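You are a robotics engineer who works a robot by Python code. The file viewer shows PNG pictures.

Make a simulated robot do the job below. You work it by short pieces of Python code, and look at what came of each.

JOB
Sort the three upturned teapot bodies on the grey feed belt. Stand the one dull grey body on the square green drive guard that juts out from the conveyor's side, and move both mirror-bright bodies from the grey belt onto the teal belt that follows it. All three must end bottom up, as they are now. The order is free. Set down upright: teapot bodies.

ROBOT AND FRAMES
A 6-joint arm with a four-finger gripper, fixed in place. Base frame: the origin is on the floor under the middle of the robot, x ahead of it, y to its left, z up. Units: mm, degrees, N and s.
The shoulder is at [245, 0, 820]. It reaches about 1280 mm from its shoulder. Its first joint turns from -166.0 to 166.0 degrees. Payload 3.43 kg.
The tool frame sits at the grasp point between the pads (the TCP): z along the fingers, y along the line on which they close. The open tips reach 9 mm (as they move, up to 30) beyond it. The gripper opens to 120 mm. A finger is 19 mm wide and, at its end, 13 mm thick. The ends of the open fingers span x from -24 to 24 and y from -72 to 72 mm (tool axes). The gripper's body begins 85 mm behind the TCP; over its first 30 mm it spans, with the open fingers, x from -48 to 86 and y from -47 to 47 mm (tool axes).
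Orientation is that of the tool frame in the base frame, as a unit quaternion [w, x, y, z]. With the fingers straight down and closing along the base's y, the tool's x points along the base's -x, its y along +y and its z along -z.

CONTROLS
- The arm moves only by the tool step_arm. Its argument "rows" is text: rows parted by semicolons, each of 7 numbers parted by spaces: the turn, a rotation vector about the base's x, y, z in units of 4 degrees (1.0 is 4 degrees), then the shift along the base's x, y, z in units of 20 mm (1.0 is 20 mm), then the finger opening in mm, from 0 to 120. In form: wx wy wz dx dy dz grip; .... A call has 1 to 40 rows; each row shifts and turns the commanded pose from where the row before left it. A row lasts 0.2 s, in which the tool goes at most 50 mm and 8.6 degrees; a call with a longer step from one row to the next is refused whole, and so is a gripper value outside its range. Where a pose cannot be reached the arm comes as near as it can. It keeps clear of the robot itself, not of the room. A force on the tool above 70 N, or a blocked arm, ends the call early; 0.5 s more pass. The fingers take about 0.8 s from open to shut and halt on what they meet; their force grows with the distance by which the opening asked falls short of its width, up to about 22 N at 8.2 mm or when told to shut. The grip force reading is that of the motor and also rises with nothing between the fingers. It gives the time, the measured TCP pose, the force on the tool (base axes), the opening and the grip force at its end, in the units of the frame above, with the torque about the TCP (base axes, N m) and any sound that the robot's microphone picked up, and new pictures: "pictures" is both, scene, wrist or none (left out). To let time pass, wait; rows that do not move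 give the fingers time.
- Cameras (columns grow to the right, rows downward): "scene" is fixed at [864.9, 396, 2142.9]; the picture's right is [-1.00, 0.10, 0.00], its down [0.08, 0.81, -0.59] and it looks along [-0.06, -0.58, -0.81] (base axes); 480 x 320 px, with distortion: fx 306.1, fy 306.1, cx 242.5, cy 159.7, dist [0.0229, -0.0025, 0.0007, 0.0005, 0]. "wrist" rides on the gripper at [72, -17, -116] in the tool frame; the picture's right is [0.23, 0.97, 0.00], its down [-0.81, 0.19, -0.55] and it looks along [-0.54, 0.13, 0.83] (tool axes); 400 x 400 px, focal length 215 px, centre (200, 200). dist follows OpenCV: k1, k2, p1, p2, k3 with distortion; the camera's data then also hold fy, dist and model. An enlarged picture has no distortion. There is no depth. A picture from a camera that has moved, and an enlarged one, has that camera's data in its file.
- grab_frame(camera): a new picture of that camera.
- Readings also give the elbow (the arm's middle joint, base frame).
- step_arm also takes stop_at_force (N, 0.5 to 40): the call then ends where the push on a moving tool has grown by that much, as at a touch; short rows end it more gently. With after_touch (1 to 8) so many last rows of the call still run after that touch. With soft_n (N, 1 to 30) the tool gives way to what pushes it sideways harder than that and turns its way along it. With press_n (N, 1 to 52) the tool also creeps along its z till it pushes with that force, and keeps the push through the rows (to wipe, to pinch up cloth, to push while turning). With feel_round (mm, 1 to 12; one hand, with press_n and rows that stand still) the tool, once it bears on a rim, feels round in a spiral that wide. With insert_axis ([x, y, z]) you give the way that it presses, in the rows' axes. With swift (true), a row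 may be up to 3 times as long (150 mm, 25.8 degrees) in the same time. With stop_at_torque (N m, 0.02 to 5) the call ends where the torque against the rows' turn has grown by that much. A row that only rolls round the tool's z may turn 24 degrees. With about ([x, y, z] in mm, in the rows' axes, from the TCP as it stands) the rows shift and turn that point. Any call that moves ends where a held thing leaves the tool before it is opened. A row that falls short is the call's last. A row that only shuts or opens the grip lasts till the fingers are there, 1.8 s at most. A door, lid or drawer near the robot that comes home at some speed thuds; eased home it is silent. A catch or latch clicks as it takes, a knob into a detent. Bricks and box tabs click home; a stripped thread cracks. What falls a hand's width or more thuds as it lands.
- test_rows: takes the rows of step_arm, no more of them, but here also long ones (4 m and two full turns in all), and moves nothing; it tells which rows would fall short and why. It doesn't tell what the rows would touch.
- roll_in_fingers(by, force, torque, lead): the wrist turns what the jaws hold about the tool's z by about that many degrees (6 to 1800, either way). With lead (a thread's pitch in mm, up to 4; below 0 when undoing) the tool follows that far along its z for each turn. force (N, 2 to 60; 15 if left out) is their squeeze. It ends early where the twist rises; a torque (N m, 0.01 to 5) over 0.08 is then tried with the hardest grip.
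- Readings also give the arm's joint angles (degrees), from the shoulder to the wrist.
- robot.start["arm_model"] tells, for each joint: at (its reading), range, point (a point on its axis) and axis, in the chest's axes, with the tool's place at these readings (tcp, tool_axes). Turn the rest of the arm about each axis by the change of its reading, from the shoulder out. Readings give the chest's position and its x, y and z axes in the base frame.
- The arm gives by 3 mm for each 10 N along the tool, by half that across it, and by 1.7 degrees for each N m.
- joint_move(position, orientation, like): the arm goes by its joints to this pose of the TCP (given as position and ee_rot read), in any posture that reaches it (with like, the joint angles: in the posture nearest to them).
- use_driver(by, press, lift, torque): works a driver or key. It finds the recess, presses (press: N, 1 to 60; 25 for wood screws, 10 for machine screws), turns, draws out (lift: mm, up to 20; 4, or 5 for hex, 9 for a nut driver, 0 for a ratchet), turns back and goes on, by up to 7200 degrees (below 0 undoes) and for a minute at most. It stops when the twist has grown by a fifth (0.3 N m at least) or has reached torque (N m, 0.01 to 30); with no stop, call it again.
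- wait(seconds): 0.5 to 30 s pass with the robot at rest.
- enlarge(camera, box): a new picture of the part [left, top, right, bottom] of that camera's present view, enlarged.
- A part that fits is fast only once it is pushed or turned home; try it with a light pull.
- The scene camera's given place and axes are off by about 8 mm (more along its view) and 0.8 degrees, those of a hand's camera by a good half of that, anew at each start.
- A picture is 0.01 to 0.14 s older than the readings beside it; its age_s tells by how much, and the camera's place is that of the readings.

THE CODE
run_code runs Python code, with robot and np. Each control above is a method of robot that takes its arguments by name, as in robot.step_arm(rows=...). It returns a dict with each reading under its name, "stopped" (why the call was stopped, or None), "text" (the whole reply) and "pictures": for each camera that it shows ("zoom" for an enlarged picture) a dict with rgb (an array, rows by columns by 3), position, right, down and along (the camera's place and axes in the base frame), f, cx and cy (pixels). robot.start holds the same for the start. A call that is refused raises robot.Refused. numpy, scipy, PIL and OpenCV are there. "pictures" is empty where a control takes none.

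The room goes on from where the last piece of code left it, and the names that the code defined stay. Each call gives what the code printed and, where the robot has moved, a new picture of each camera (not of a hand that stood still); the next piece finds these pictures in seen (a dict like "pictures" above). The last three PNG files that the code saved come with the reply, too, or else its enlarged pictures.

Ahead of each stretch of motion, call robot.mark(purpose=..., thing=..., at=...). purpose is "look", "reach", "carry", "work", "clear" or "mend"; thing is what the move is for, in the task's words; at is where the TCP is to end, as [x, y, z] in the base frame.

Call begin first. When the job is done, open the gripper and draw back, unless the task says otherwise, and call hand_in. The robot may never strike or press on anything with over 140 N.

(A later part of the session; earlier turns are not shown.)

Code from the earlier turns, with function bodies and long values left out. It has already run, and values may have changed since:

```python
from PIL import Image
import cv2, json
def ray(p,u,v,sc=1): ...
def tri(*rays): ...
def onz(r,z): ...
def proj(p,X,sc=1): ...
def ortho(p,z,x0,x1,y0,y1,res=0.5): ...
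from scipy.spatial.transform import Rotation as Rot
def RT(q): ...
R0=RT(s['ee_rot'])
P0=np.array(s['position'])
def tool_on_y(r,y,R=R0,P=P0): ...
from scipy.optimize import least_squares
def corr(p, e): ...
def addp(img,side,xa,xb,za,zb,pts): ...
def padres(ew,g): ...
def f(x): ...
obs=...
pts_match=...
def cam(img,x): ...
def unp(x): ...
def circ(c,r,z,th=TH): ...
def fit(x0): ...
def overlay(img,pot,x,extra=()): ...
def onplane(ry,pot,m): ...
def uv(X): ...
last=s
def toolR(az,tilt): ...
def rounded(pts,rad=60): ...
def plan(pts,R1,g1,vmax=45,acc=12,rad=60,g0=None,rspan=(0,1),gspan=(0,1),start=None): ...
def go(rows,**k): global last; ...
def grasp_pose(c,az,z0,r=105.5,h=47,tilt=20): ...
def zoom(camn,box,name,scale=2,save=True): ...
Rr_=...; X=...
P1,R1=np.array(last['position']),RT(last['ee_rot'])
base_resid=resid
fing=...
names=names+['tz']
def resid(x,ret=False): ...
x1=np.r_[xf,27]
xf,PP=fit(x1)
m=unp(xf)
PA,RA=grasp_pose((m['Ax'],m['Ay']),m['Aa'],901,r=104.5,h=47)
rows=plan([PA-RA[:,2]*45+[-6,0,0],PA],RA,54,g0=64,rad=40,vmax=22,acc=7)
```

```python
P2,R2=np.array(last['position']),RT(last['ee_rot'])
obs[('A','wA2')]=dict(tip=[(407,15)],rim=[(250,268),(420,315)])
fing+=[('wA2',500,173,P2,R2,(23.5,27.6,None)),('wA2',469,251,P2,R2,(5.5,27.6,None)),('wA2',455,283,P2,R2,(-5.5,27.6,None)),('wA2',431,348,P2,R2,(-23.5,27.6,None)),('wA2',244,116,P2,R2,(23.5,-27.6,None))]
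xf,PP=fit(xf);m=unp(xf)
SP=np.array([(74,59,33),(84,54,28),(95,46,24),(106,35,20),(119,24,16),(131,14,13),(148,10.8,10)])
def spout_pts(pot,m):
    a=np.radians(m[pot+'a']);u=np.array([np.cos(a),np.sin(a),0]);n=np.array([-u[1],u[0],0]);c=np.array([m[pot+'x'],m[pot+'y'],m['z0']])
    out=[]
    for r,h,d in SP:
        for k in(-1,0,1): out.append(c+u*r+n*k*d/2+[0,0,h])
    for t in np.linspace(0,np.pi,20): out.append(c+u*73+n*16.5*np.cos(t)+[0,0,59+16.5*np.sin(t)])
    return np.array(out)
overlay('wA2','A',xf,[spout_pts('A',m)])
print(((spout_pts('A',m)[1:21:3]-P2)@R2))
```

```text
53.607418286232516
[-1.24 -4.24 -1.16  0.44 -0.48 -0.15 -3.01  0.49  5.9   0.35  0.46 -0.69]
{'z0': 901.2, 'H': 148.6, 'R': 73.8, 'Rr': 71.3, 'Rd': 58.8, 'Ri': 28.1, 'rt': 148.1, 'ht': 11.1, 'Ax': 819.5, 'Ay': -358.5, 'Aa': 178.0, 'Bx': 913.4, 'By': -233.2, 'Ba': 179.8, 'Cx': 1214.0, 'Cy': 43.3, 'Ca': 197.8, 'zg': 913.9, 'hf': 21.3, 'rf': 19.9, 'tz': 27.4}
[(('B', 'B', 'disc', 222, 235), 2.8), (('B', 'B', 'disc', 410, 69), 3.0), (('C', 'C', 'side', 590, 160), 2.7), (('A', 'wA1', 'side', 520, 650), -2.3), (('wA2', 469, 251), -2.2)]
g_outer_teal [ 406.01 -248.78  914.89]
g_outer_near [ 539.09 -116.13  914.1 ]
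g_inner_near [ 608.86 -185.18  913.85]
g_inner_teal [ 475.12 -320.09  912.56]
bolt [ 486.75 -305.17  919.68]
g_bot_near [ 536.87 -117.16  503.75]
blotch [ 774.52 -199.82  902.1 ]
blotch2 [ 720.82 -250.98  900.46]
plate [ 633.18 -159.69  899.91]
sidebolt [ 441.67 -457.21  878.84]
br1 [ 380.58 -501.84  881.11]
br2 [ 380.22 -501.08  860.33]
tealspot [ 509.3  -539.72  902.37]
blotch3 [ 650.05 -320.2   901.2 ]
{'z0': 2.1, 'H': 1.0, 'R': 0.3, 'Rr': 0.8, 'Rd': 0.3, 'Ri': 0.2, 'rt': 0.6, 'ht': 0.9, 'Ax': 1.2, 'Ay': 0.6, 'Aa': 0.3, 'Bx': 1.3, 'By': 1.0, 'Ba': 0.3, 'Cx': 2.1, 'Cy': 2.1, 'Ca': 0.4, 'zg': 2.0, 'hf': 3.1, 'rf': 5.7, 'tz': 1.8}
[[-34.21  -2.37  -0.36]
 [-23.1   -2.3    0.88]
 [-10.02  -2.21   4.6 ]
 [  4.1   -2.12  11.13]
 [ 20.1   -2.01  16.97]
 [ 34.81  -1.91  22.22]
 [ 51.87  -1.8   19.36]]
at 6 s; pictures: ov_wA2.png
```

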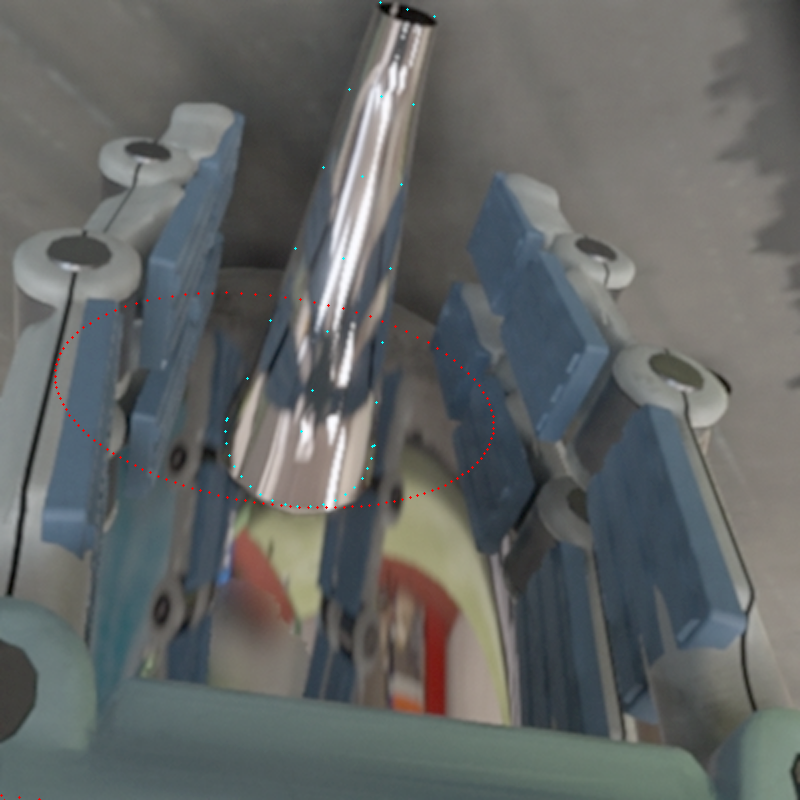

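```python
go(['0 0 0 0.11 -0.11 0 44','0 0 0 0 0 0 34','0 0 0 0 0 0 0','0 0 0 0 0 0 0'])
zoom('wrist',[100,100,340,340],'wA3');zoom('scene',[215,140,305,200],'sA3');
```

```text
4 rows; clock: 7.2 | position: [715.4, -355.8, 948.2] | ee_rot: [0.175, 0.013, 0.984, -0.004] | force: [-0.5, 1.4, 0.5] | mean force: [-0.54, 1.14, -0.26] | moment: [-0.1, 0.08, 0.11] | gripper_width: 20.5 | grip_force: 22.4 | joint angles: [43.5, -1.0, 0.0, 107.6, 14.1, 74.5, -44.0] | elbow: [239.7, 5.3, 1316.9] | joints allow a turn about the tool's z of: [210.0, -130.0] |  STOP: None None
at 7 s; pictures: scene, wrist, wA3.png, sA3.png
```

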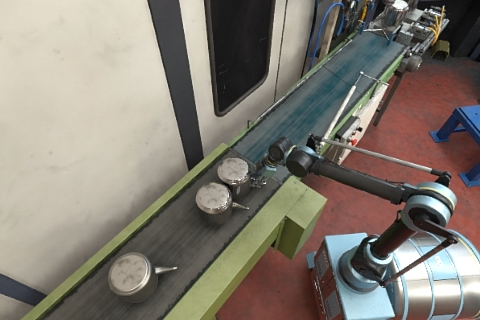

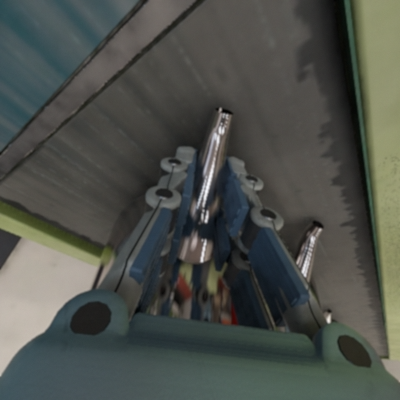

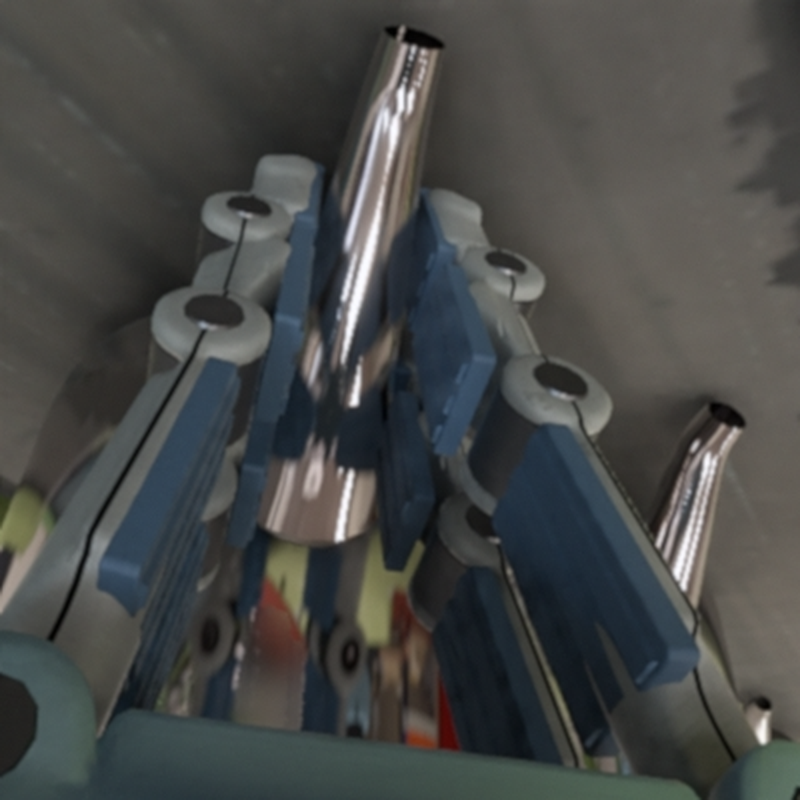

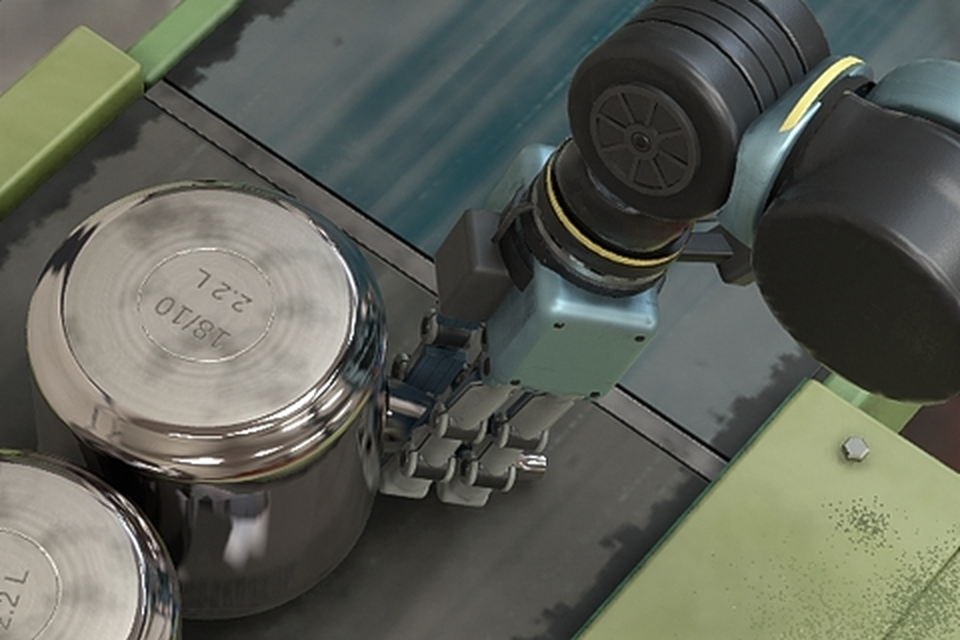

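```python
G0=PP['g_inner_teal'];eu=(PP['g_inner_teal']-PP['g_inner_near'])[:2];eu/=np.linalg.norm(eu);ev=np.array([-eu[1],eu[0]])
def xy(u,v): return G0[:2]+eu*u+ev*v
PgA,RgA=np.array(last['position']),RT(last['ee_rot'])
DA,RDA=grasp_pose(xy(260,295),170,901,r=104,h=47);print(DA)
robot.mark(purpose='carry',thing='first mirror-bright teapot body',at=DA.round(0).tolist())
go(plan([PgA+[0,0,18],PgA+[-8,-8,40]],RgA,0,vmax=10,acc=4,rad=10))
zoom('wrist',[100,100,340,340],'wA4');zoom('scene',[215,135,305,195],'sA4');
```

```text
[ 399.17 -694.37  948.  ]
7 rows; clock: 8.9 | position: [708.9, -363.8, 986.8] | ee_rot: [0.169, 0.013, 0.985, -0.002] | force: [0.0, 1.3, -3.1] | moment: [0.02, 0.27, 0.04] | gripper_width: 20.5 | grip_force: 22.0 | joint angles: [44.6, -1.9, 0.0, 102.1, 14.1, 75.3, -45.0] | elbow: [231.3, 11.0, 1319.2] | joints allow a turn about the tool's z of: [210.0, -120.0] |  STOP: None None
at 9 s; pictures: scene, wrist, wA4.png, sA4.png
```

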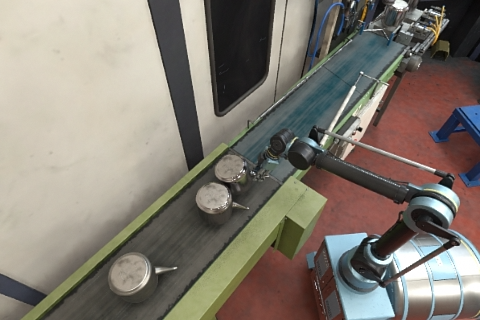

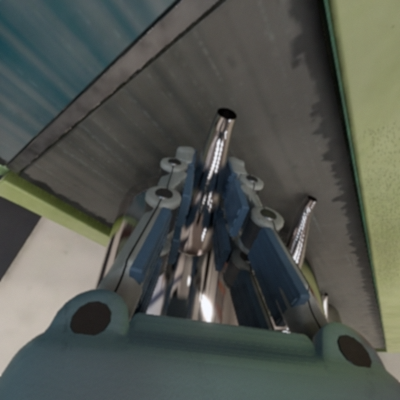

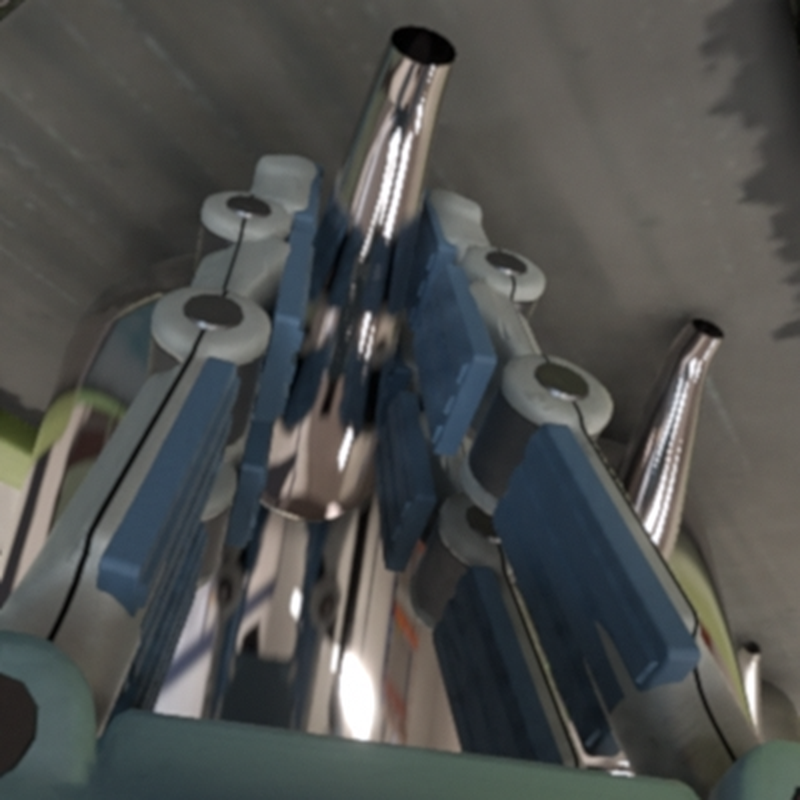

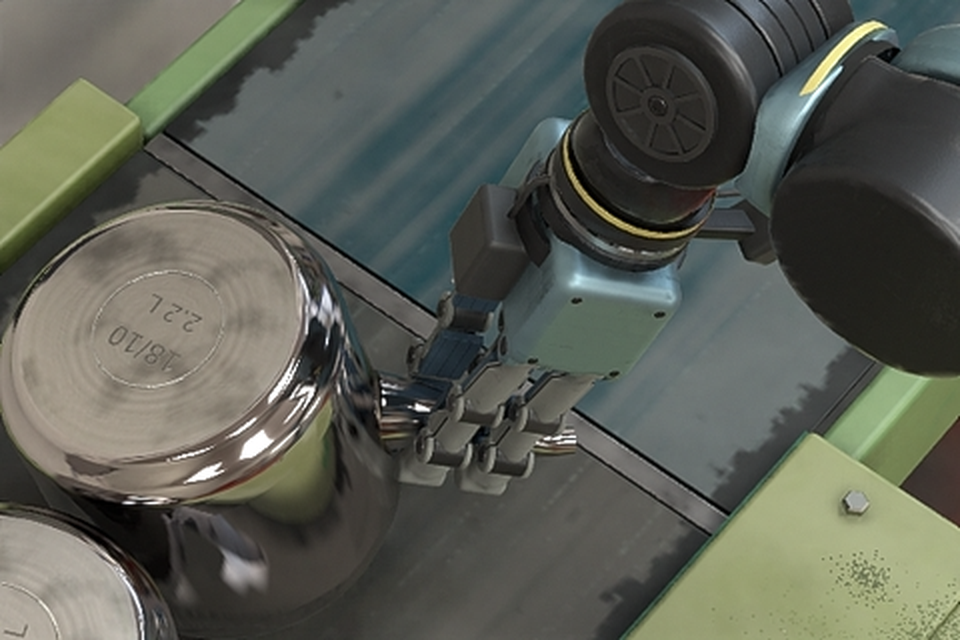

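```python
def fitpose(ob,c0,az0,tilt0=10,verbose=True):
    # pot frame: origin mouth centre, x to spout, z up
    def pose(q): return q[:3],Rot.from_euler('ZYX',[q[3],-q[4],q[5]],degrees=True).as_matrix()
    def f(q):
        c,R=pose(q);r=[]
        for img,o_ in ob.items():
            p=cam(img,xf)
            for k,pp in o_.items():
                for u,v in pp:
                    a,d=ray(p,u,v,2);ry=(R.T@(a-c),R.T@d)
                    if k in('ring','disc'): r.append(np.linalg.norm(onz(ry,m['H'])[:2])-m[{'ring':'Ri','disc':'Rd'}[k]])
                    elif k=='rim': r.append(np.linalg.norm(np.cross(circ((0,0),m['Rr']-m['rf'],m['hf'])-ry[0],ry[1]),axis=1).min()-m['rf'])
                    elif k=='side':
                        dd=ry[1][:2]/np.linalg.norm(ry[1][:2]);r.append(abs(dd[0]*ry[0][1]-dd[1]*ry[0][0])-m['R'])
                    else:
                        X={'tip':[m['rt'],0,m['ht']],'root':[73,0,77],'ctr':[0,0,m['H']]}[k]
                        r+=list(np.cross(np.array(X)-ry[0],ry[1])*(2 if img[0]=='w' else 1))
        return np.array(r)
    o=least_squares(f,np.r_[c0,az0,tilt0,0],loss='soft_l1');c,R=pose(o.x)
    low=(circ((0,0),m['Rr']-m['rf'],m['hf'])@R.T+c)[:,2].min()-m['rf']
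    if verbose: print('pose',o.x,'rms',np.sqrt(np.mean(o.fun**2)).round(2),'lowest z',low.round(1))
    return c,R,o.x
c,R,q=fitpose({'sA4':dict(ring=[(92,338),(168,270),(224,320),(148,387)],disc=[(14,350),(185,211),(298,310),(135,456)],tip=[(577,439)],rim=[(270,624),(370,555)]),'wA4':dict(tip=[(423,46)],root=[(312,521)])},[810,-366,920],178)
Pn,Rn=np.array(last['position']),RT(last['ee_rot'])
print('fingertip corner in pot frame',R.T@(Pn+Rn@[-24,11,30]-c),'tcp',R.T@(Pn-c))
c0_,R0_,q0=fitpose({'sA3':dict(ring=[(137,305),(207,247),(275,303),(206,361)],disc=[(61,305),(207,188),(353,305),(205,427)],tip=[(547,464)],rim=[(225,618),(340,555)]),'wA3':dict(tip=[(415,38)],root=[(311,546)])},[819,-358,901],178,0)
print('fingertip corner in pot frame',R0_.T@(PgA+RgA@[-24,11,30]-c0_),'tcp',R0_.T@(PgA-c0_))
p=zoom('scene',[205,150,265,200],'sA4b',save=False)
Image.fromarray((255*(cv2.resize(p['rgb'],None,fx=2,fy=2,interpolation=cv2.INTER_CUBIC)/255.)**0.55).astype('u1')).save('g.png')
```

```text
pose [ 800.32 -372.64  914.32  176.05   14.76    2.75] rms 1.99 lowest z 901.7
fingertip corner in pot frame [ 71.01 -13.2   35.95] tcp [107.24  -0.27  46.77]
pose [ 818.56 -360.21  899.75  177.87    0.36    0.46] rms 1.51 lowest z 900.6
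fingertip corner in pot frame [ 70.67 -11.62  28.18] tcp [103.56  -0.19  47.8 ]
at 9 s; pictures: g.png
```

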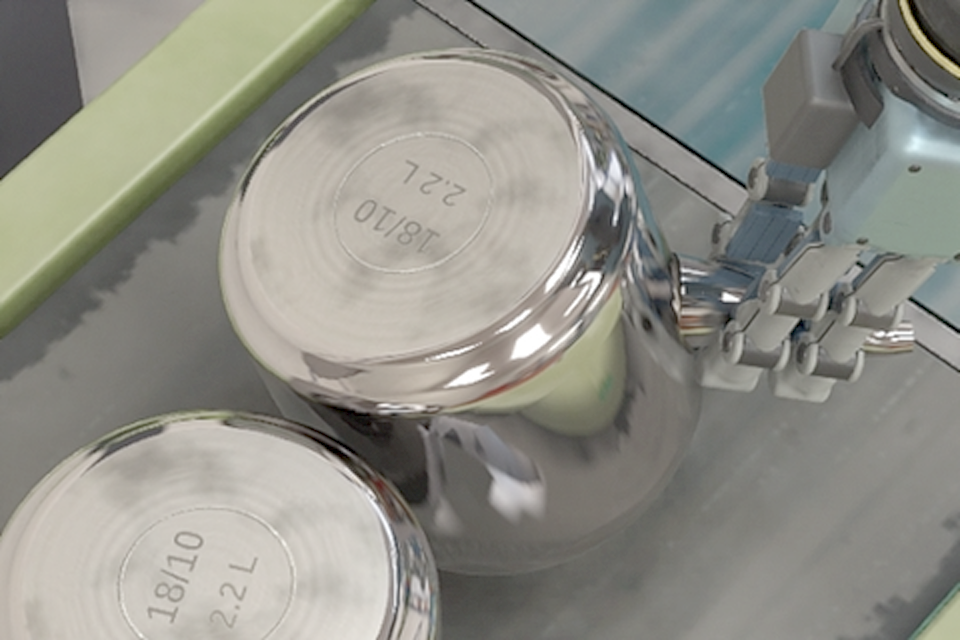

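```python
r=robot.grab_frame(camera='wrist');print([k for k in r],r['text'])
F=[];Mo=[]
for i in range(3):
    r=robot.wait(seconds=0.7);F.append(r.get('mean force',r['force']));Mo.append(r['moment']);print(r['text'].split('joint angles')[0].replace('\n',' | '))
last=r
print(np.mean(F,0),np.mean(Mo,0))
zoom('wrist',[100,100,340,340],'wA5');zoom('scene',[215,135,305,195],'sA5');
```

```text
['stopped', 'text', 'taken', 'pictures'] taken
clock: 9.6 | position: [708.9, -363.7, 986.9] | ee_rot: [0.17, 0.014, 0.985, -0.004] | force: [0.1, 0.4, -3.2] | mean force: [-0.53, 0.74, -2.59] | moment: [0.06, 0.17, 0.07] | gripper_width: 20.5 | grip_force: 21.9 | 
clock: 10.3 | position: [708.9, -363.7, 986.9] | ee_rot: [0.17, 0.014, 0.985, -0.004] | force: [-0.8, -0.1, -2.4] | mean force: [0.05, 0.31, -2.82] | moment: [0.01, 0.25, 0.04] | gripper_width: 20.5 | grip_force: 22.5 | 
clock: 11.0 | position: [708.9, -363.7, 986.9] | ee_rot: [0.17, 0.014, 0.985, -0.004] | force: [-0.3, 0.1, -2.7] | mean force: [-0.47, 0.15, -2.46] | moment: [0.03, 0.23, 0.01] | gripper_width: 20.5 | grip_force: 21.7 | 
[-0.32  0.4  -2.62] [0.03 0.22 0.04]
at 11 s; pictures: scene, wrist, wA5.png, sA5.png
```

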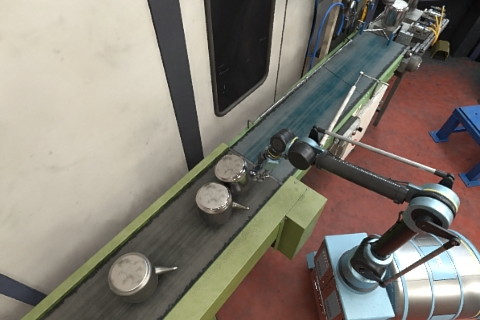

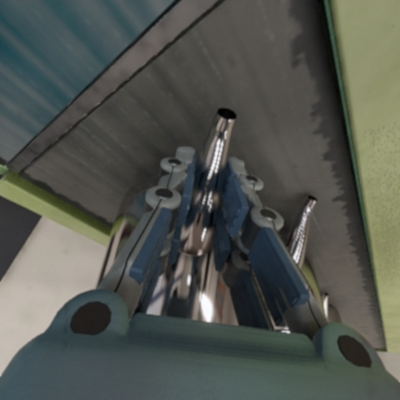

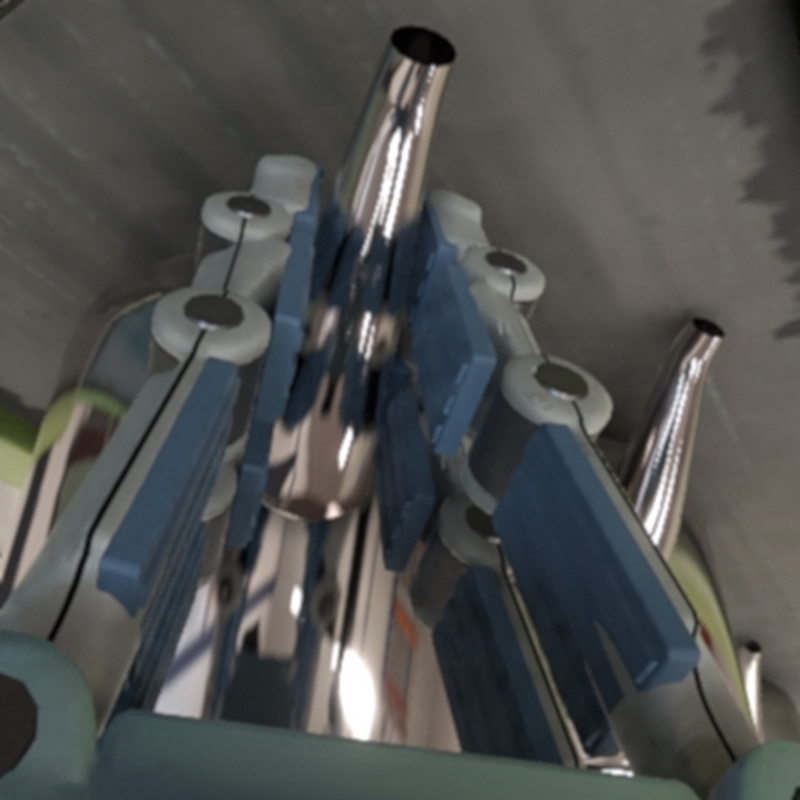

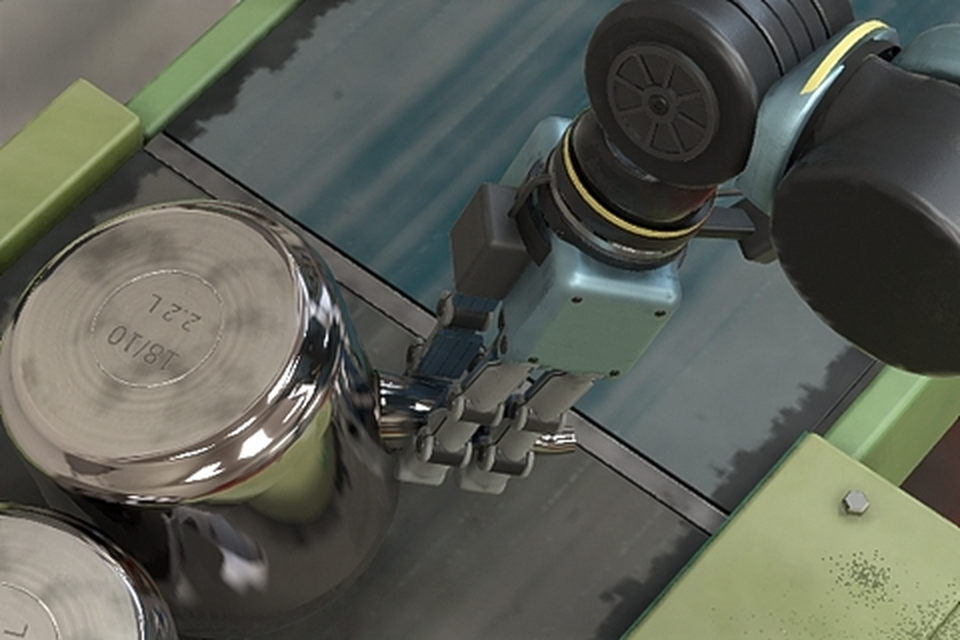

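```python
Pn,Rn=np.array(last['position']),RT(last['ee_rot'])
def ty(img,u,v,P,R,y=0): return tool_on_y(ray(cam(img,xf),u,v,2),y,R,P)[[0,2]]
a0,b0=ty('sA3',206,304,PgA,RgA),ty('sA3',547,464,PgA,RgA)
a1,b1=ty('sA5',157,329,Pn,Rn),ty('sA5',575,439,Pn,Rn)
print(a0,b0,np.linalg.norm(a0-b0));print(a1,b1,np.linalg.norm(a1-b1))
th=np.arctan2(*(a1-b1)[::-1])-np.arctan2(*(a0-b0)[::-1]);print(np.degrees(th))
Rm=np.array([[np.cos(th),-np.sin(th)],[np.sin(th),np.cos(th)]])
for p0,p1 in((a0,a1),(b0,b1)): print('centre in tool x,z',np.linalg.solve(np.eye(2)-Rm,p1-Rm@p0))
for s_,w_,P,R in((('sA3',547,464),('wA3',415,38),PgA,RgA),(('sA5',575,439),('wA5',423,47),Pn,Rn)):
    X,e=tri(ray(cam(s_[0],xf),*s_[1:],2),ray(cam(w_[0],xf),*w_[1:],2));print('tip',R.T@(X-P),e)
for n,b in (('sA5c',[243,165,279,189]),):
    p=zoom('scene',b,n,save=False)
    Image.fromarray((255*(cv2.resize(p['rgb'],None,fx=2,fy=2,interpolation=cv2.INTER_CUBIC)/255.)**0.6).astype('u1')).save('g.png')
p=zoom('wrist',[160,190,250,280],'wA5c',save=False)
Image.fromarray((255*(cv2.resize(p['rgb'],None,fx=2,fy=2,interpolation=cv2.INTER_CUBIC)/255.)**0.6).astype('u1')).save('g2.png')
```

```text
[-133.23  -59.31] [54.03 17.2 ] 202.28664416260966
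[-146.74  -24.68] [52.67  5.86] 201.73632950532425
-13.516035127730383
centre in tool x,z [ 6.13 15.03]
centre in tool x,z [ 5.51 17.28]
tip [54.58 -0.34 17.91] [0.2233664334319549, 0.2233664334318524]
tip [53.63 -0.36  6.86] [0.5538981937749134, 0.5538981937749834]
at 11 s; pictures: g.png, g2.png
```

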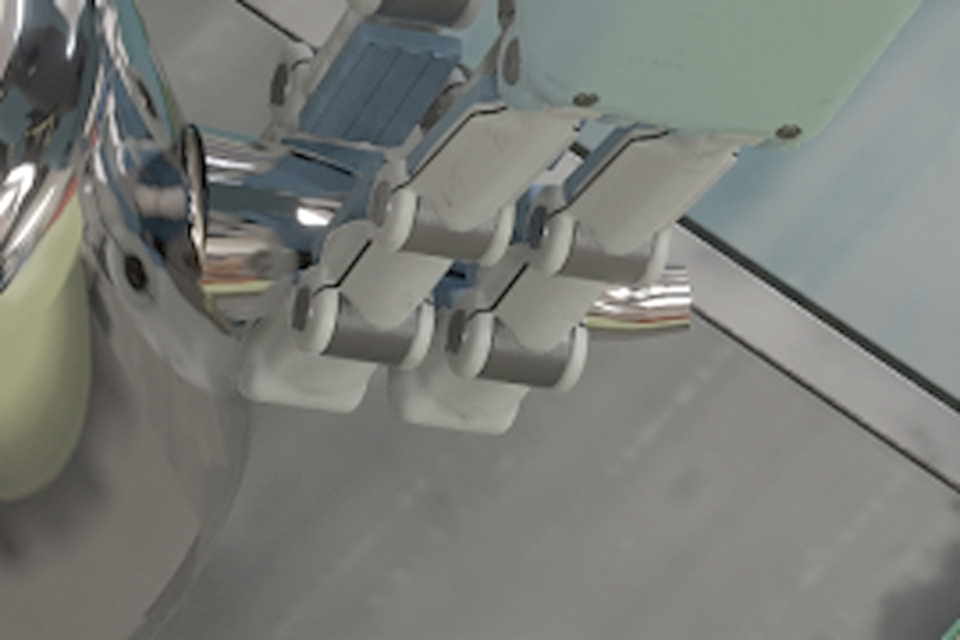

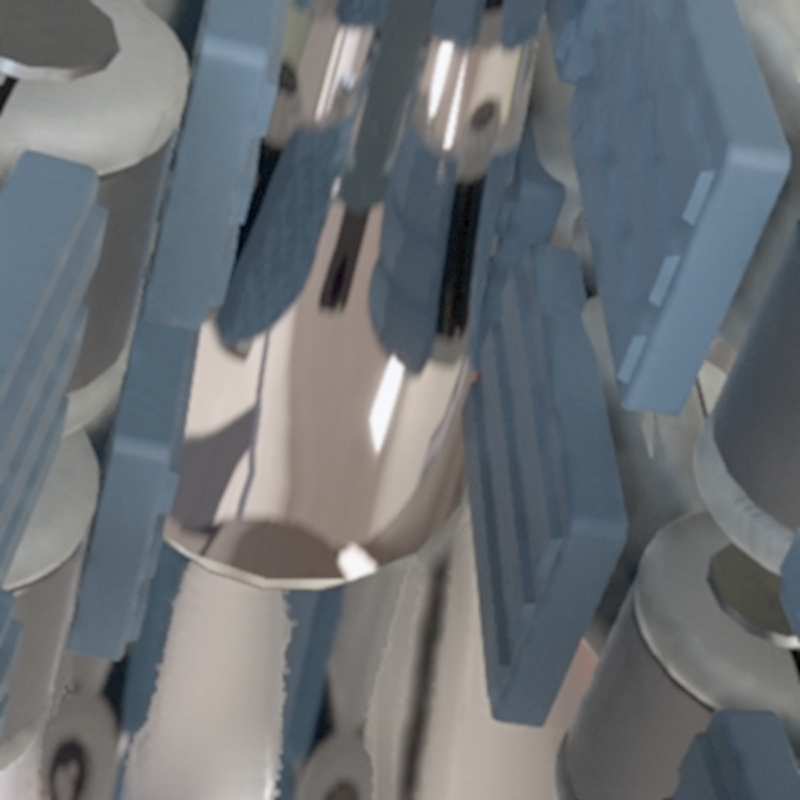

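```python
go(plan([Pn+[0,-2,14]],Rn,0,vmax=5,acc=3))
zoom('wrist',[100,100,340,340],'wA6');zoom('scene',[205,135,295,195],'sA6');
```

```text
5 rows; clock: 12.3 | position: [707.5, -367.6, 1000.7] | ee_rot: [0.169, 0.013, 0.986, -0.003] | force: [0.5, 0.7, -2.7] | moment: [0.08, 0.3, 0.03] | gripper_width: 20.5 | grip_force: 22.0 | joint angles: [44.8, -2.2, 0.0, 100.2, 14.1, 75.3, -45.1] | elbow: [229.1, 14.2, 1317.6] | joints allow a turn about the tool's z of: [210.0, -120.0] |  STOP: None None
at 12 s; pictures: scene, wrist, wA6.png, sA6.png
```

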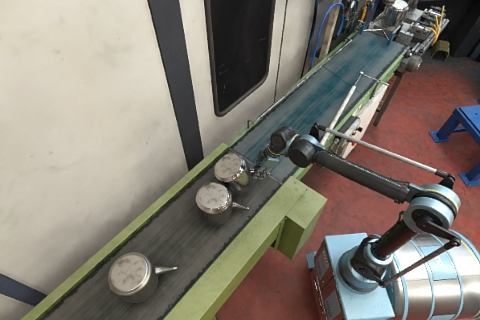

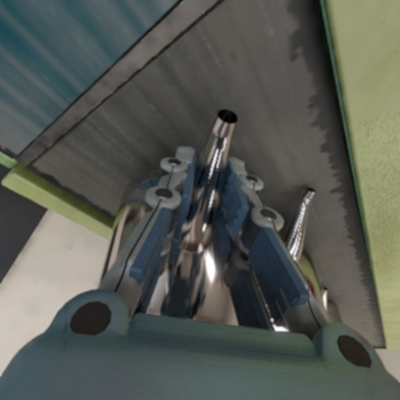

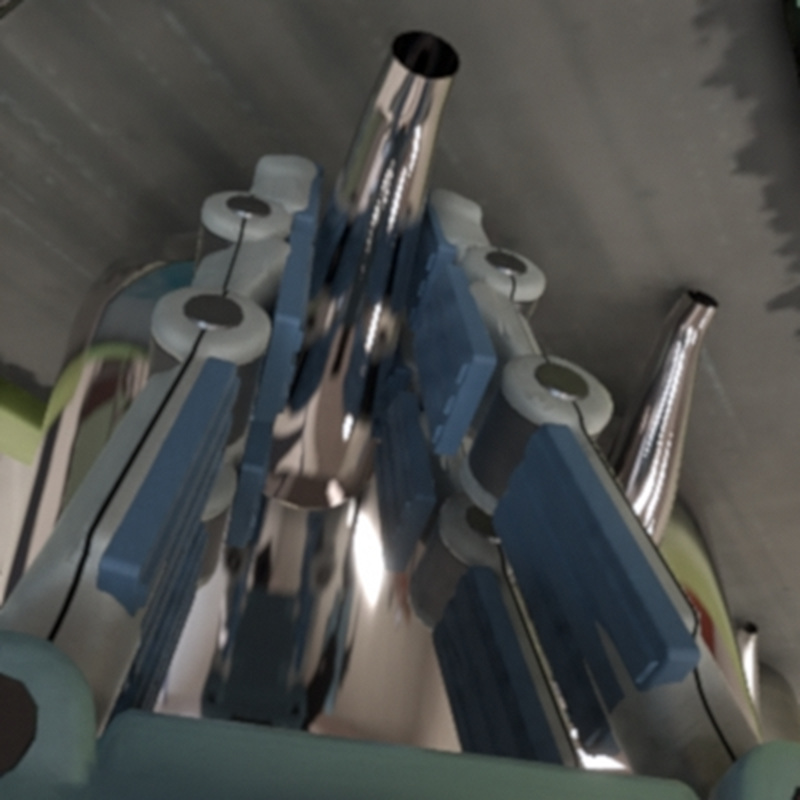

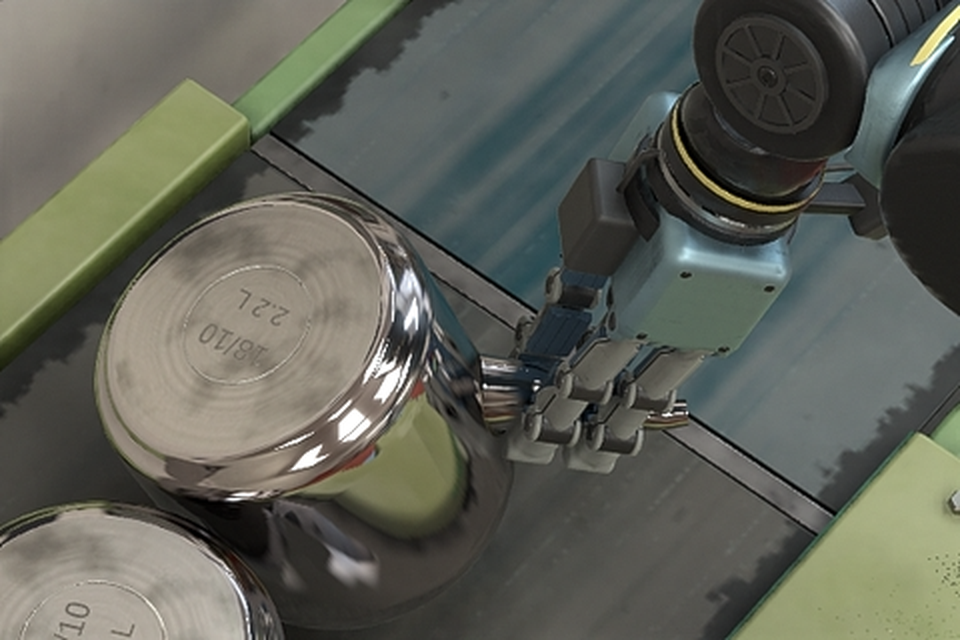

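```python
P6,R6=np.array(last['position']),RT(last['ee_rot'])
a2,b2=ty('sA6',248,325,P6,R6),ty('sA6',686,414,P6,R6)
print(a2,b2,np.linalg.norm(a2-b2))
th=np.arctan2(*(a2-b2)[::-1])-np.arctan2(*(a1-b1)[::-1]);print(np.degrees(th))
Rm=np.array([[np.cos(th),-np.sin(th)],[np.sin(th),np.cos(th)]])
for p0,p1 in((a1,a2),(b1,b2)): print('centre in tool x,z',np.linalg.solve(np.eye(2)-Rm,p1-Rm@p0))
X,e=tri(ray(cam('sA6',xf),686,414,2),ray(cam('wA6',xf),425,55,2));print('tip',R6.T@(X-P6),e)
for n,b in (('wA6c',[160,180,260,280]),('wA6d',[165,135,265,235])):
    p=zoom('wrist',b,n,save=False)
    Image.fromarray((255*(cv2.resize(p['rgb'],None,fx=2,fy=2,interpolation=cv2.INTER_CUBIC)/255.)**0.6).astype('u1')).save(n+'.png')
p=zoom('scene',[243,162,279,186],'sA6c',save=False)
Image.fromarray((255*(cv2.resize(p['rgb'],None,fx=2,fy=2,interpolation=cv2.INTER_CUBIC)/255.)**0.6).astype('u1')).save('g.png')
```

```text
[-148.51   -7.52] [52.94  6.6 ] 201.95084030209753
-4.697184822340807
centre in tool x,z [61.53  5.46]
centre in tool x,z [61.82  2.86]
tip [51.7   1.13  4.77] [0.33298500803229575, 0.33298500803235315]
at 12 s; pictures: wA6c.png, wA6d.png, g.png
```

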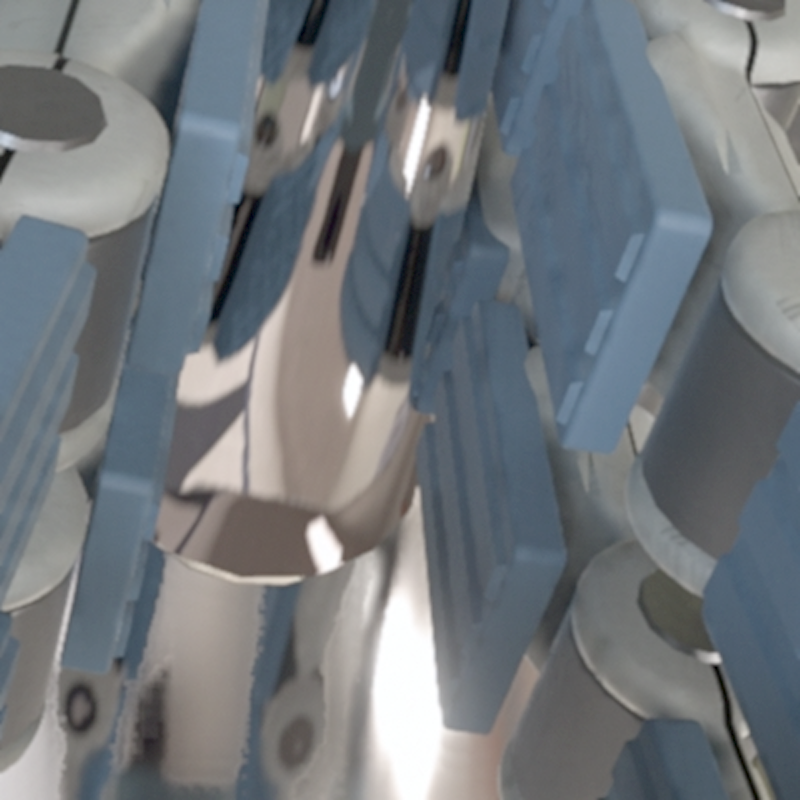

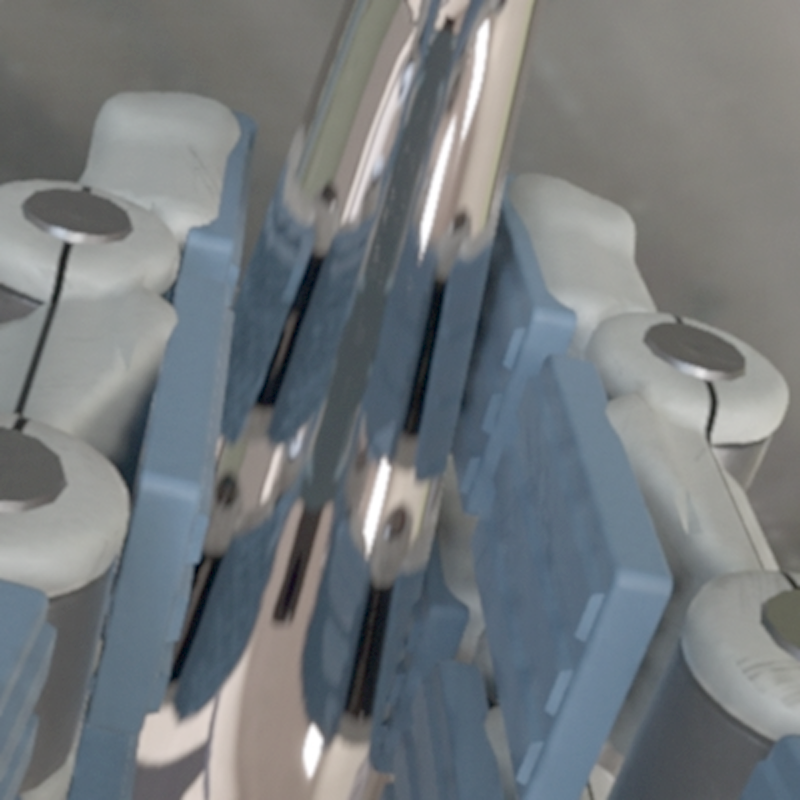

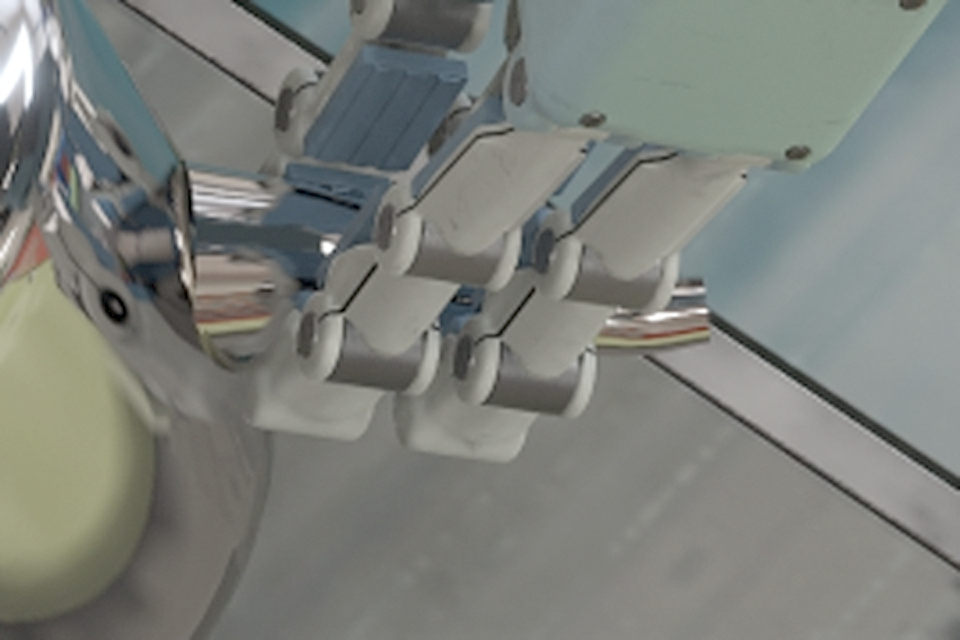

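```python
def tz(img,u,v,P,R,z):
    r=ray(cam(img,xf),u,v,2);o=R.T@(r[0]-P);d=R.T@r[1];return o+d*(z-o[2])/d[2]
for n,pp in (('R',[(668,212),(562,448),(520,550),(442,725)]),('L',[(240,125),(200,360),(157,485),(115,670)])):
    print(n,[tz('wA6c',u,v,P6,R6,-32.5).round(1) for u,v in pp])
# same corners with the fingers open 53 mm
for n,pp in (('R',[(589,347),(540,438),(520,483),(481,552)]),('L',[(166,262),(160,368),(152,415),(143,480)])):
    print(n,[tz('wA2',u,v,P2,R2,-34).round(1) for u,v in pp])
c,R,q=fitpose({'sA6':dict(ring=[(183,337),(260,266),(313,315),(237,384)],disc=[(107,350),(285,203),(385,300),(220,457)],tip=[(686,414)],rim=[(360,627),(475,555)]),'wA6':dict(tip=[(425,55)],side=[(30,490)])},[810,-366,920],178)
print('fingertip corner in pot frame',R.T@(P6+R6@[-24,11,30]-c),'tcp',R.T@(P6-c))
print('B now',onz(ray(cam('sA6',xf),91,640,2),m['z0']+m['H']))
```

```text
R [array([ 20.9,  14.5, -32.5]), array([  1.4,  14.1, -32.5]), array([ -8.2,  14.1, -32.5]), array([-27.1,  13.8, -32.5])]
L [array([ 20.9, -11.4, -32.5]), array([  3.1, -10.4, -32.5]), array([ -8.2, -11.1, -32.5]), array([-26.9, -10.8, -32.5])]
R [array([ 23.1,  29.1, -34. ]), array([  4.9,  29.1, -34. ]), array([ -5.3,  29.7, -34. ]), array([-23.4,  29.4, -34. ])]
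L [array([ 23.1, -31.1, -34. ]), array([  5. , -30.1, -34. ]), array([ -4.6, -30.4, -34. ]), array([-19.2, -30.5, -34. ])]
pose [ 796.81 -370.84  920.04  177.83   19.09    1.56] rms 0.7 lowest z 903.4
fingertip corner in pot frame [ 73.48 -10.14  38.71] tcp [110.83   1.42  46.96]
B now [ 913.64 -234.77 1049.85]
at 12 s; pictures: none, as the robot has not moved
```

```python
def tray(img,u,v,P,R):
    r=ray(cam(img,xf),u,v,2);return R.T@(r[0]-P),R.T@r[1]
for n,a,b,c_ in (('box near-bottom-outer',(280,250),(378,214),(573,267)),('box near-top-outer',(318,180),(420,160),(600,208)),('box far-bottom-outer',(254,172),(365,152),(558,215)),('box far-top-outer',(287,104),(402,95),(590,160)),('screw low -x',(407,318),(464,287),(642,334)),('screw low +x',(521,310),(551,301),(723,351)),('screw top -x',(456,236),(517,217),(686,274)),('pin',(360,302),(428,271),(612,319))):
    print(n,*tri(tray('sGr',*a,P0,R0),tray('sF1',*b,P1,R1),tray('sA6',*c_,P6,R6)))
def gz(camn,b,n,g=0.55):
    p=zoom(camn,b,n,save=False)
    Image.fromarray((255*(cv2.resize(p['rgb'],None,fx=2,fy=2,interpolation=cv2.INTER_CUBIC)/255.)**g).astype('u1')).save(n+'.png')
gz('wrist',[305,275,365,335],'wC6');gz('wrist',[255,180,335,260],'wB6');gz('scene',[375,0,425,34],'sFar',0.8)
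```

```text
box near-bottom-outer [-42.87  10.04 -90.95] [1.2323371121341766, 0.279823444897385, 1.376247760636077]
box near-top-outer [ -45.97   12.51 -129.48] [0.37400013146497835, 2.341077964971899, 2.587462268821397]
box far-bottom-outer [-43.13 -19.   -89.23] [0.9849316173616816, 0.6873827107358723, 1.6619539803102596]
box far-top-outer [ -42.22  -22.05 -120.32] [1.0448498536032558, 0.23882856575319095, 0.8205207654171809]
screw low -x [ -19.55   44.52 -100.55] [0.4534744827322281, 0.3265428337014839, 0.4300195211144474]
screw low +x [ 16.7   43.22 -98.08] [0.6910864741432828, 0.38957531479101964, 0.8575144061717145]
screw top -x [ -17.97   42.24 -139.08] [0.49384433287391916, 0.25965650042225175, 0.23915177688794537]
pin [-25.83  30.8  -89.53] [0.6428031274493239, 0.26609582436310925, 0.485262767775158]
at 12 s; pictures: wC6.png, wB6.png, sFar.png
```

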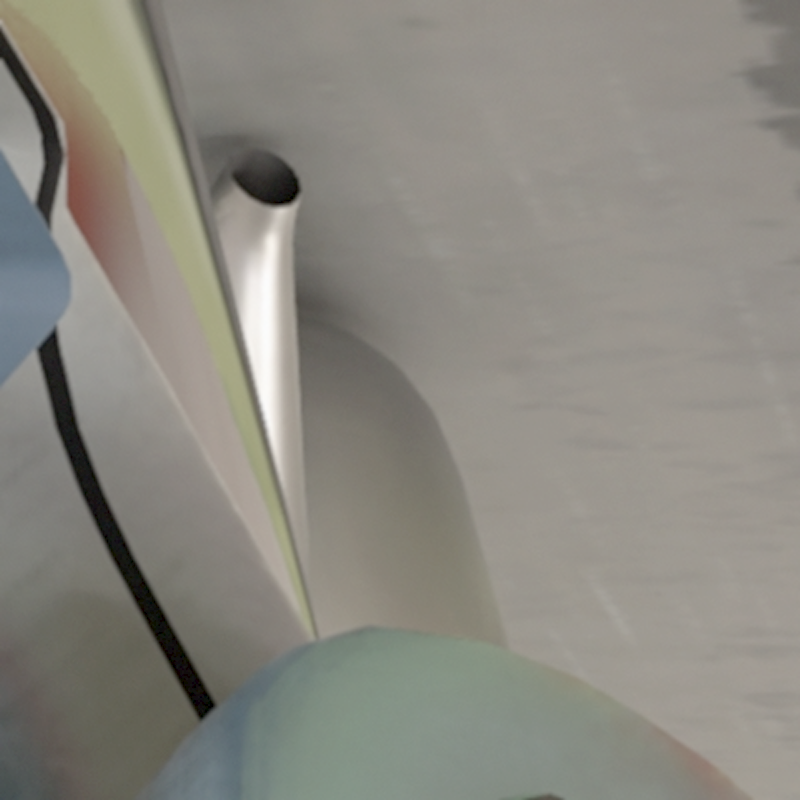

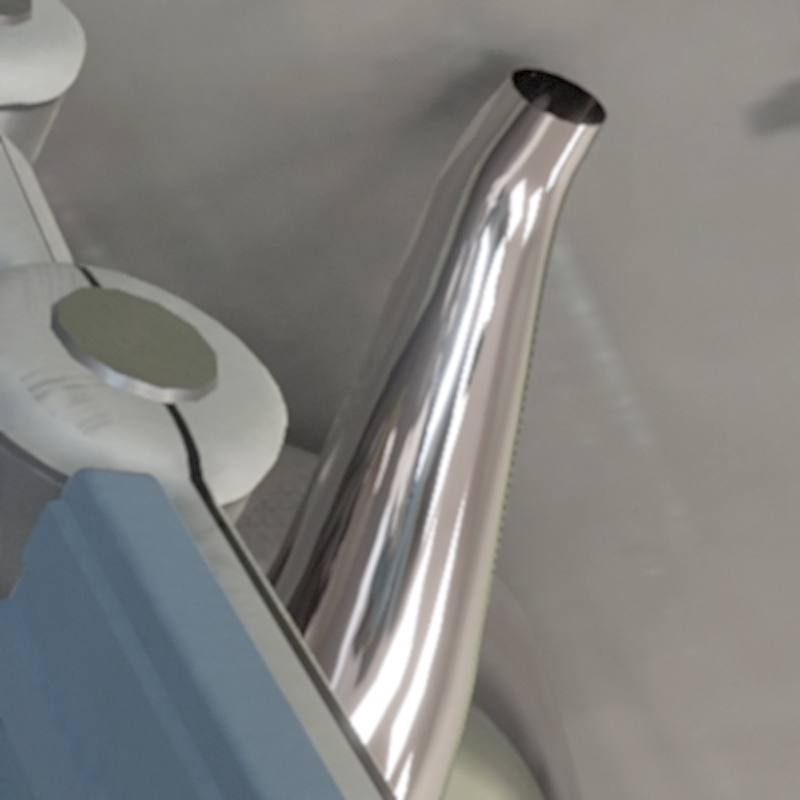

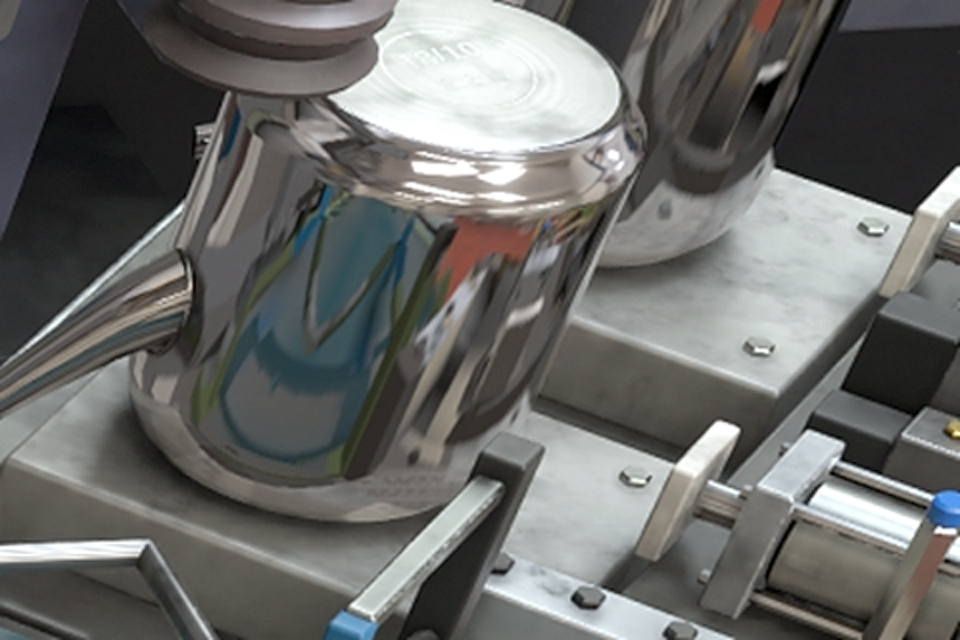

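```python
obs[('C','wC6')]=dict(tip=[(266,177)],rim=[(320,322),(360,340),(400,370),(435,413)],side=[(505,640),(480,545)])
obs[('B','wB6')]=dict(tip=[(559,96)],rim=[(300,447),(520,603)],side=[(580,780)])
xf,PP=fit(xf);m=unp(xf)
hs=np.array([0,3,6,9,12,15,18,21,25,30,40,50,60])
print(hs)
for (pot,img),ob in obs.items():
    pp=ob.get('rim',[])+ob.get('side',[])+([(450,450),(420,392),(465,495)] if img=='wC6' else [])
    if not pp: continue
    rs=[ray(cam(img,xf),u,v,2) for u,v in pp]
    print(pot,img,np.array([min(np.linalg.norm(onz(r,m['z0']+h)[:2]-[m[pot+'x'],m[pot+'y']]) for r in rs) for h in hs]).round(1))
```

```text
63.02474578928011
[-1.31 -4.22 -1.04  0.49 -0.45 -0.24 -2.41 -0.07  4.47  0.31  0.42 -0.73]
{'z0': 900.5, 'H': 148.9, 'R': 73.8, 'Rr': 71.9, 'Rd': 58.8, 'Ri': 28.1, 'rt': 147.8, 'ht': 10.3, 'Ax': 819.7, 'Ay': -358.4, 'Aa': 178.1, 'Bx': 913.5, 'By': -232.7, 'Ba': 180.1, 'Cx': 1214.8, 'Cy': 43.9, 'Ca': 197.8, 'zg': 913.3, 'hf': 21.6, 'rf': 18.2, 'tz': 27.7}
[(('B', 'B', 'disc', 222, 235), 3.1), (('B', 'B', 'disc', 410, 69), 3.3), (('C', 'C', 'side', 590, 160), 2.8), (('C', 'C', 'side', 180, 515), 2.2), (('A', 'wA1', 'side', 520, 650), -2.2), (('wA2', 469, 251), -2.2)]
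g_outer_teal [ 405.82 -248.92  914.43]
g_outer_near [ 538.83 -116.03  913.44]
g_inner_near [ 608.76 -185.06  913.24]
g_inner_teal [ 475.09 -320.16  912.21]
bolt [ 486.71 -305.21  919.32]
g_bot_near [ 536.55 -117.21  501.48]
blotch [ 774.61 -199.54  901.34]
blotch2 [ 720.91 -250.79  899.81]
plate [ 633.07 -159.53  899.21]
sidebolt [ 441.79 -457.3   878.66]
br1 [ 380.75 -501.92  881.11]
br2 [ 380.39 -501.21  860.26]
tealspot [ 509.58 -539.68  902.31]
blotch3 [ 650.13 -320.18  900.52]
{'z0': 2.0, 'H': 0.9, 'R': 0.3, 'Rr': 0.7, 'Rd': 0.3, 'Ri': 0.2, 'rt': 0.6, 'ht': 0.8, 'Ax': 1.1, 'Ay': 0.5, 'Aa': 0.3, 'Bx': 1.1, 'By': 0.9, 'Ba': 0.3, 'Cx': 1.5, 'Cy': 2.1, 'Ca': 0.3, 'zg': 1.9, 'hf': 2.7, 'rf': 4.8, 'tz': 1.8}
[ 0  3  6  9 12 15 18 21 25 30 40 50 60]
B B [63.4 64.7 66.1 67.4 68.5 69.5 70.3 71.1 72.  73.  73.8 74.4 75.2]
C C [65.  66.  67.  68.1 69.1 70.1 71.1 72.2 73.  73.3 74.  75.  76.1]
B wB [57.2 60.3 63.5 66.8 69.2 71.2 73.  74.7 75.6 74.2 73.5 75.6 73.1]
A A1 [62.2 63.8 65.5 67.2 68.7 69.5 70.1 70.8 71.7 73.  73.8 74.5 75.8]
A wA1 [ 57.8  61.   64.2  67.1  69.5  71.9  74.4  77.   80.6  85.3  95.2 105.6
 116.4]
A wA1s [ 57.7  60.9  64.2  67.4  69.6  70.8  72.2  73.7  76.1  79.5  87.6  96.8
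 107. ]
A wA2 [ 55.5  59.1  62.7  66.3  69.4  72.4  75.5  78.7  83.1  88.8 100.5 112.6
 125. ]
C wC6 [55.8 56.8 60.3 65.4 68.5 70.7 72.1 73.  73.3 75.6 76.  81.4 73.5]
B wB6 [57.  60.3 63.8 67.5 71.4 72.1 72.5 73.3 75.1 78.5 75.1 75.8 83.7]
at 12 s; pictures: none, as the robot has not moved
```

```python
robot.mark(purpose='mend',thing='first mirror-bright teapot body',at=[693,-367,940])
rows=plan([[695,-367.3,975],[688.5,-367,947]],toolR(178,20),0,vmax=12,acc=5)
go(rows+['0 0 0 0 0 0 38'])
zoom('wrist',[100,90,340,330],'wA7');zoom('scene',[205,135,295,195],'sA7');
```

```text
8 rows; clock: 14.2 | position: [688.3, -366.5, 948.5] | ee_rot: [0.181, 0.02, 0.983, -0.003] | force: [1.2, -0.4, 0.2] | moment: [0.01, 0.0, 0.02] | gripper_width: 37.9 | grip_force: 0.0 | joint angles: [46.7, -2.6, 0.0, 107.6, 15.5, 74.8, -46.4] | elbow: [231.6, 17.0, 1316.7] | joints allow a turn about the tool's z of: [210.0, -120.0] |  STOP: None None
at 14 s; pictures: scene, wrist, wA7.png, sA7.png
```

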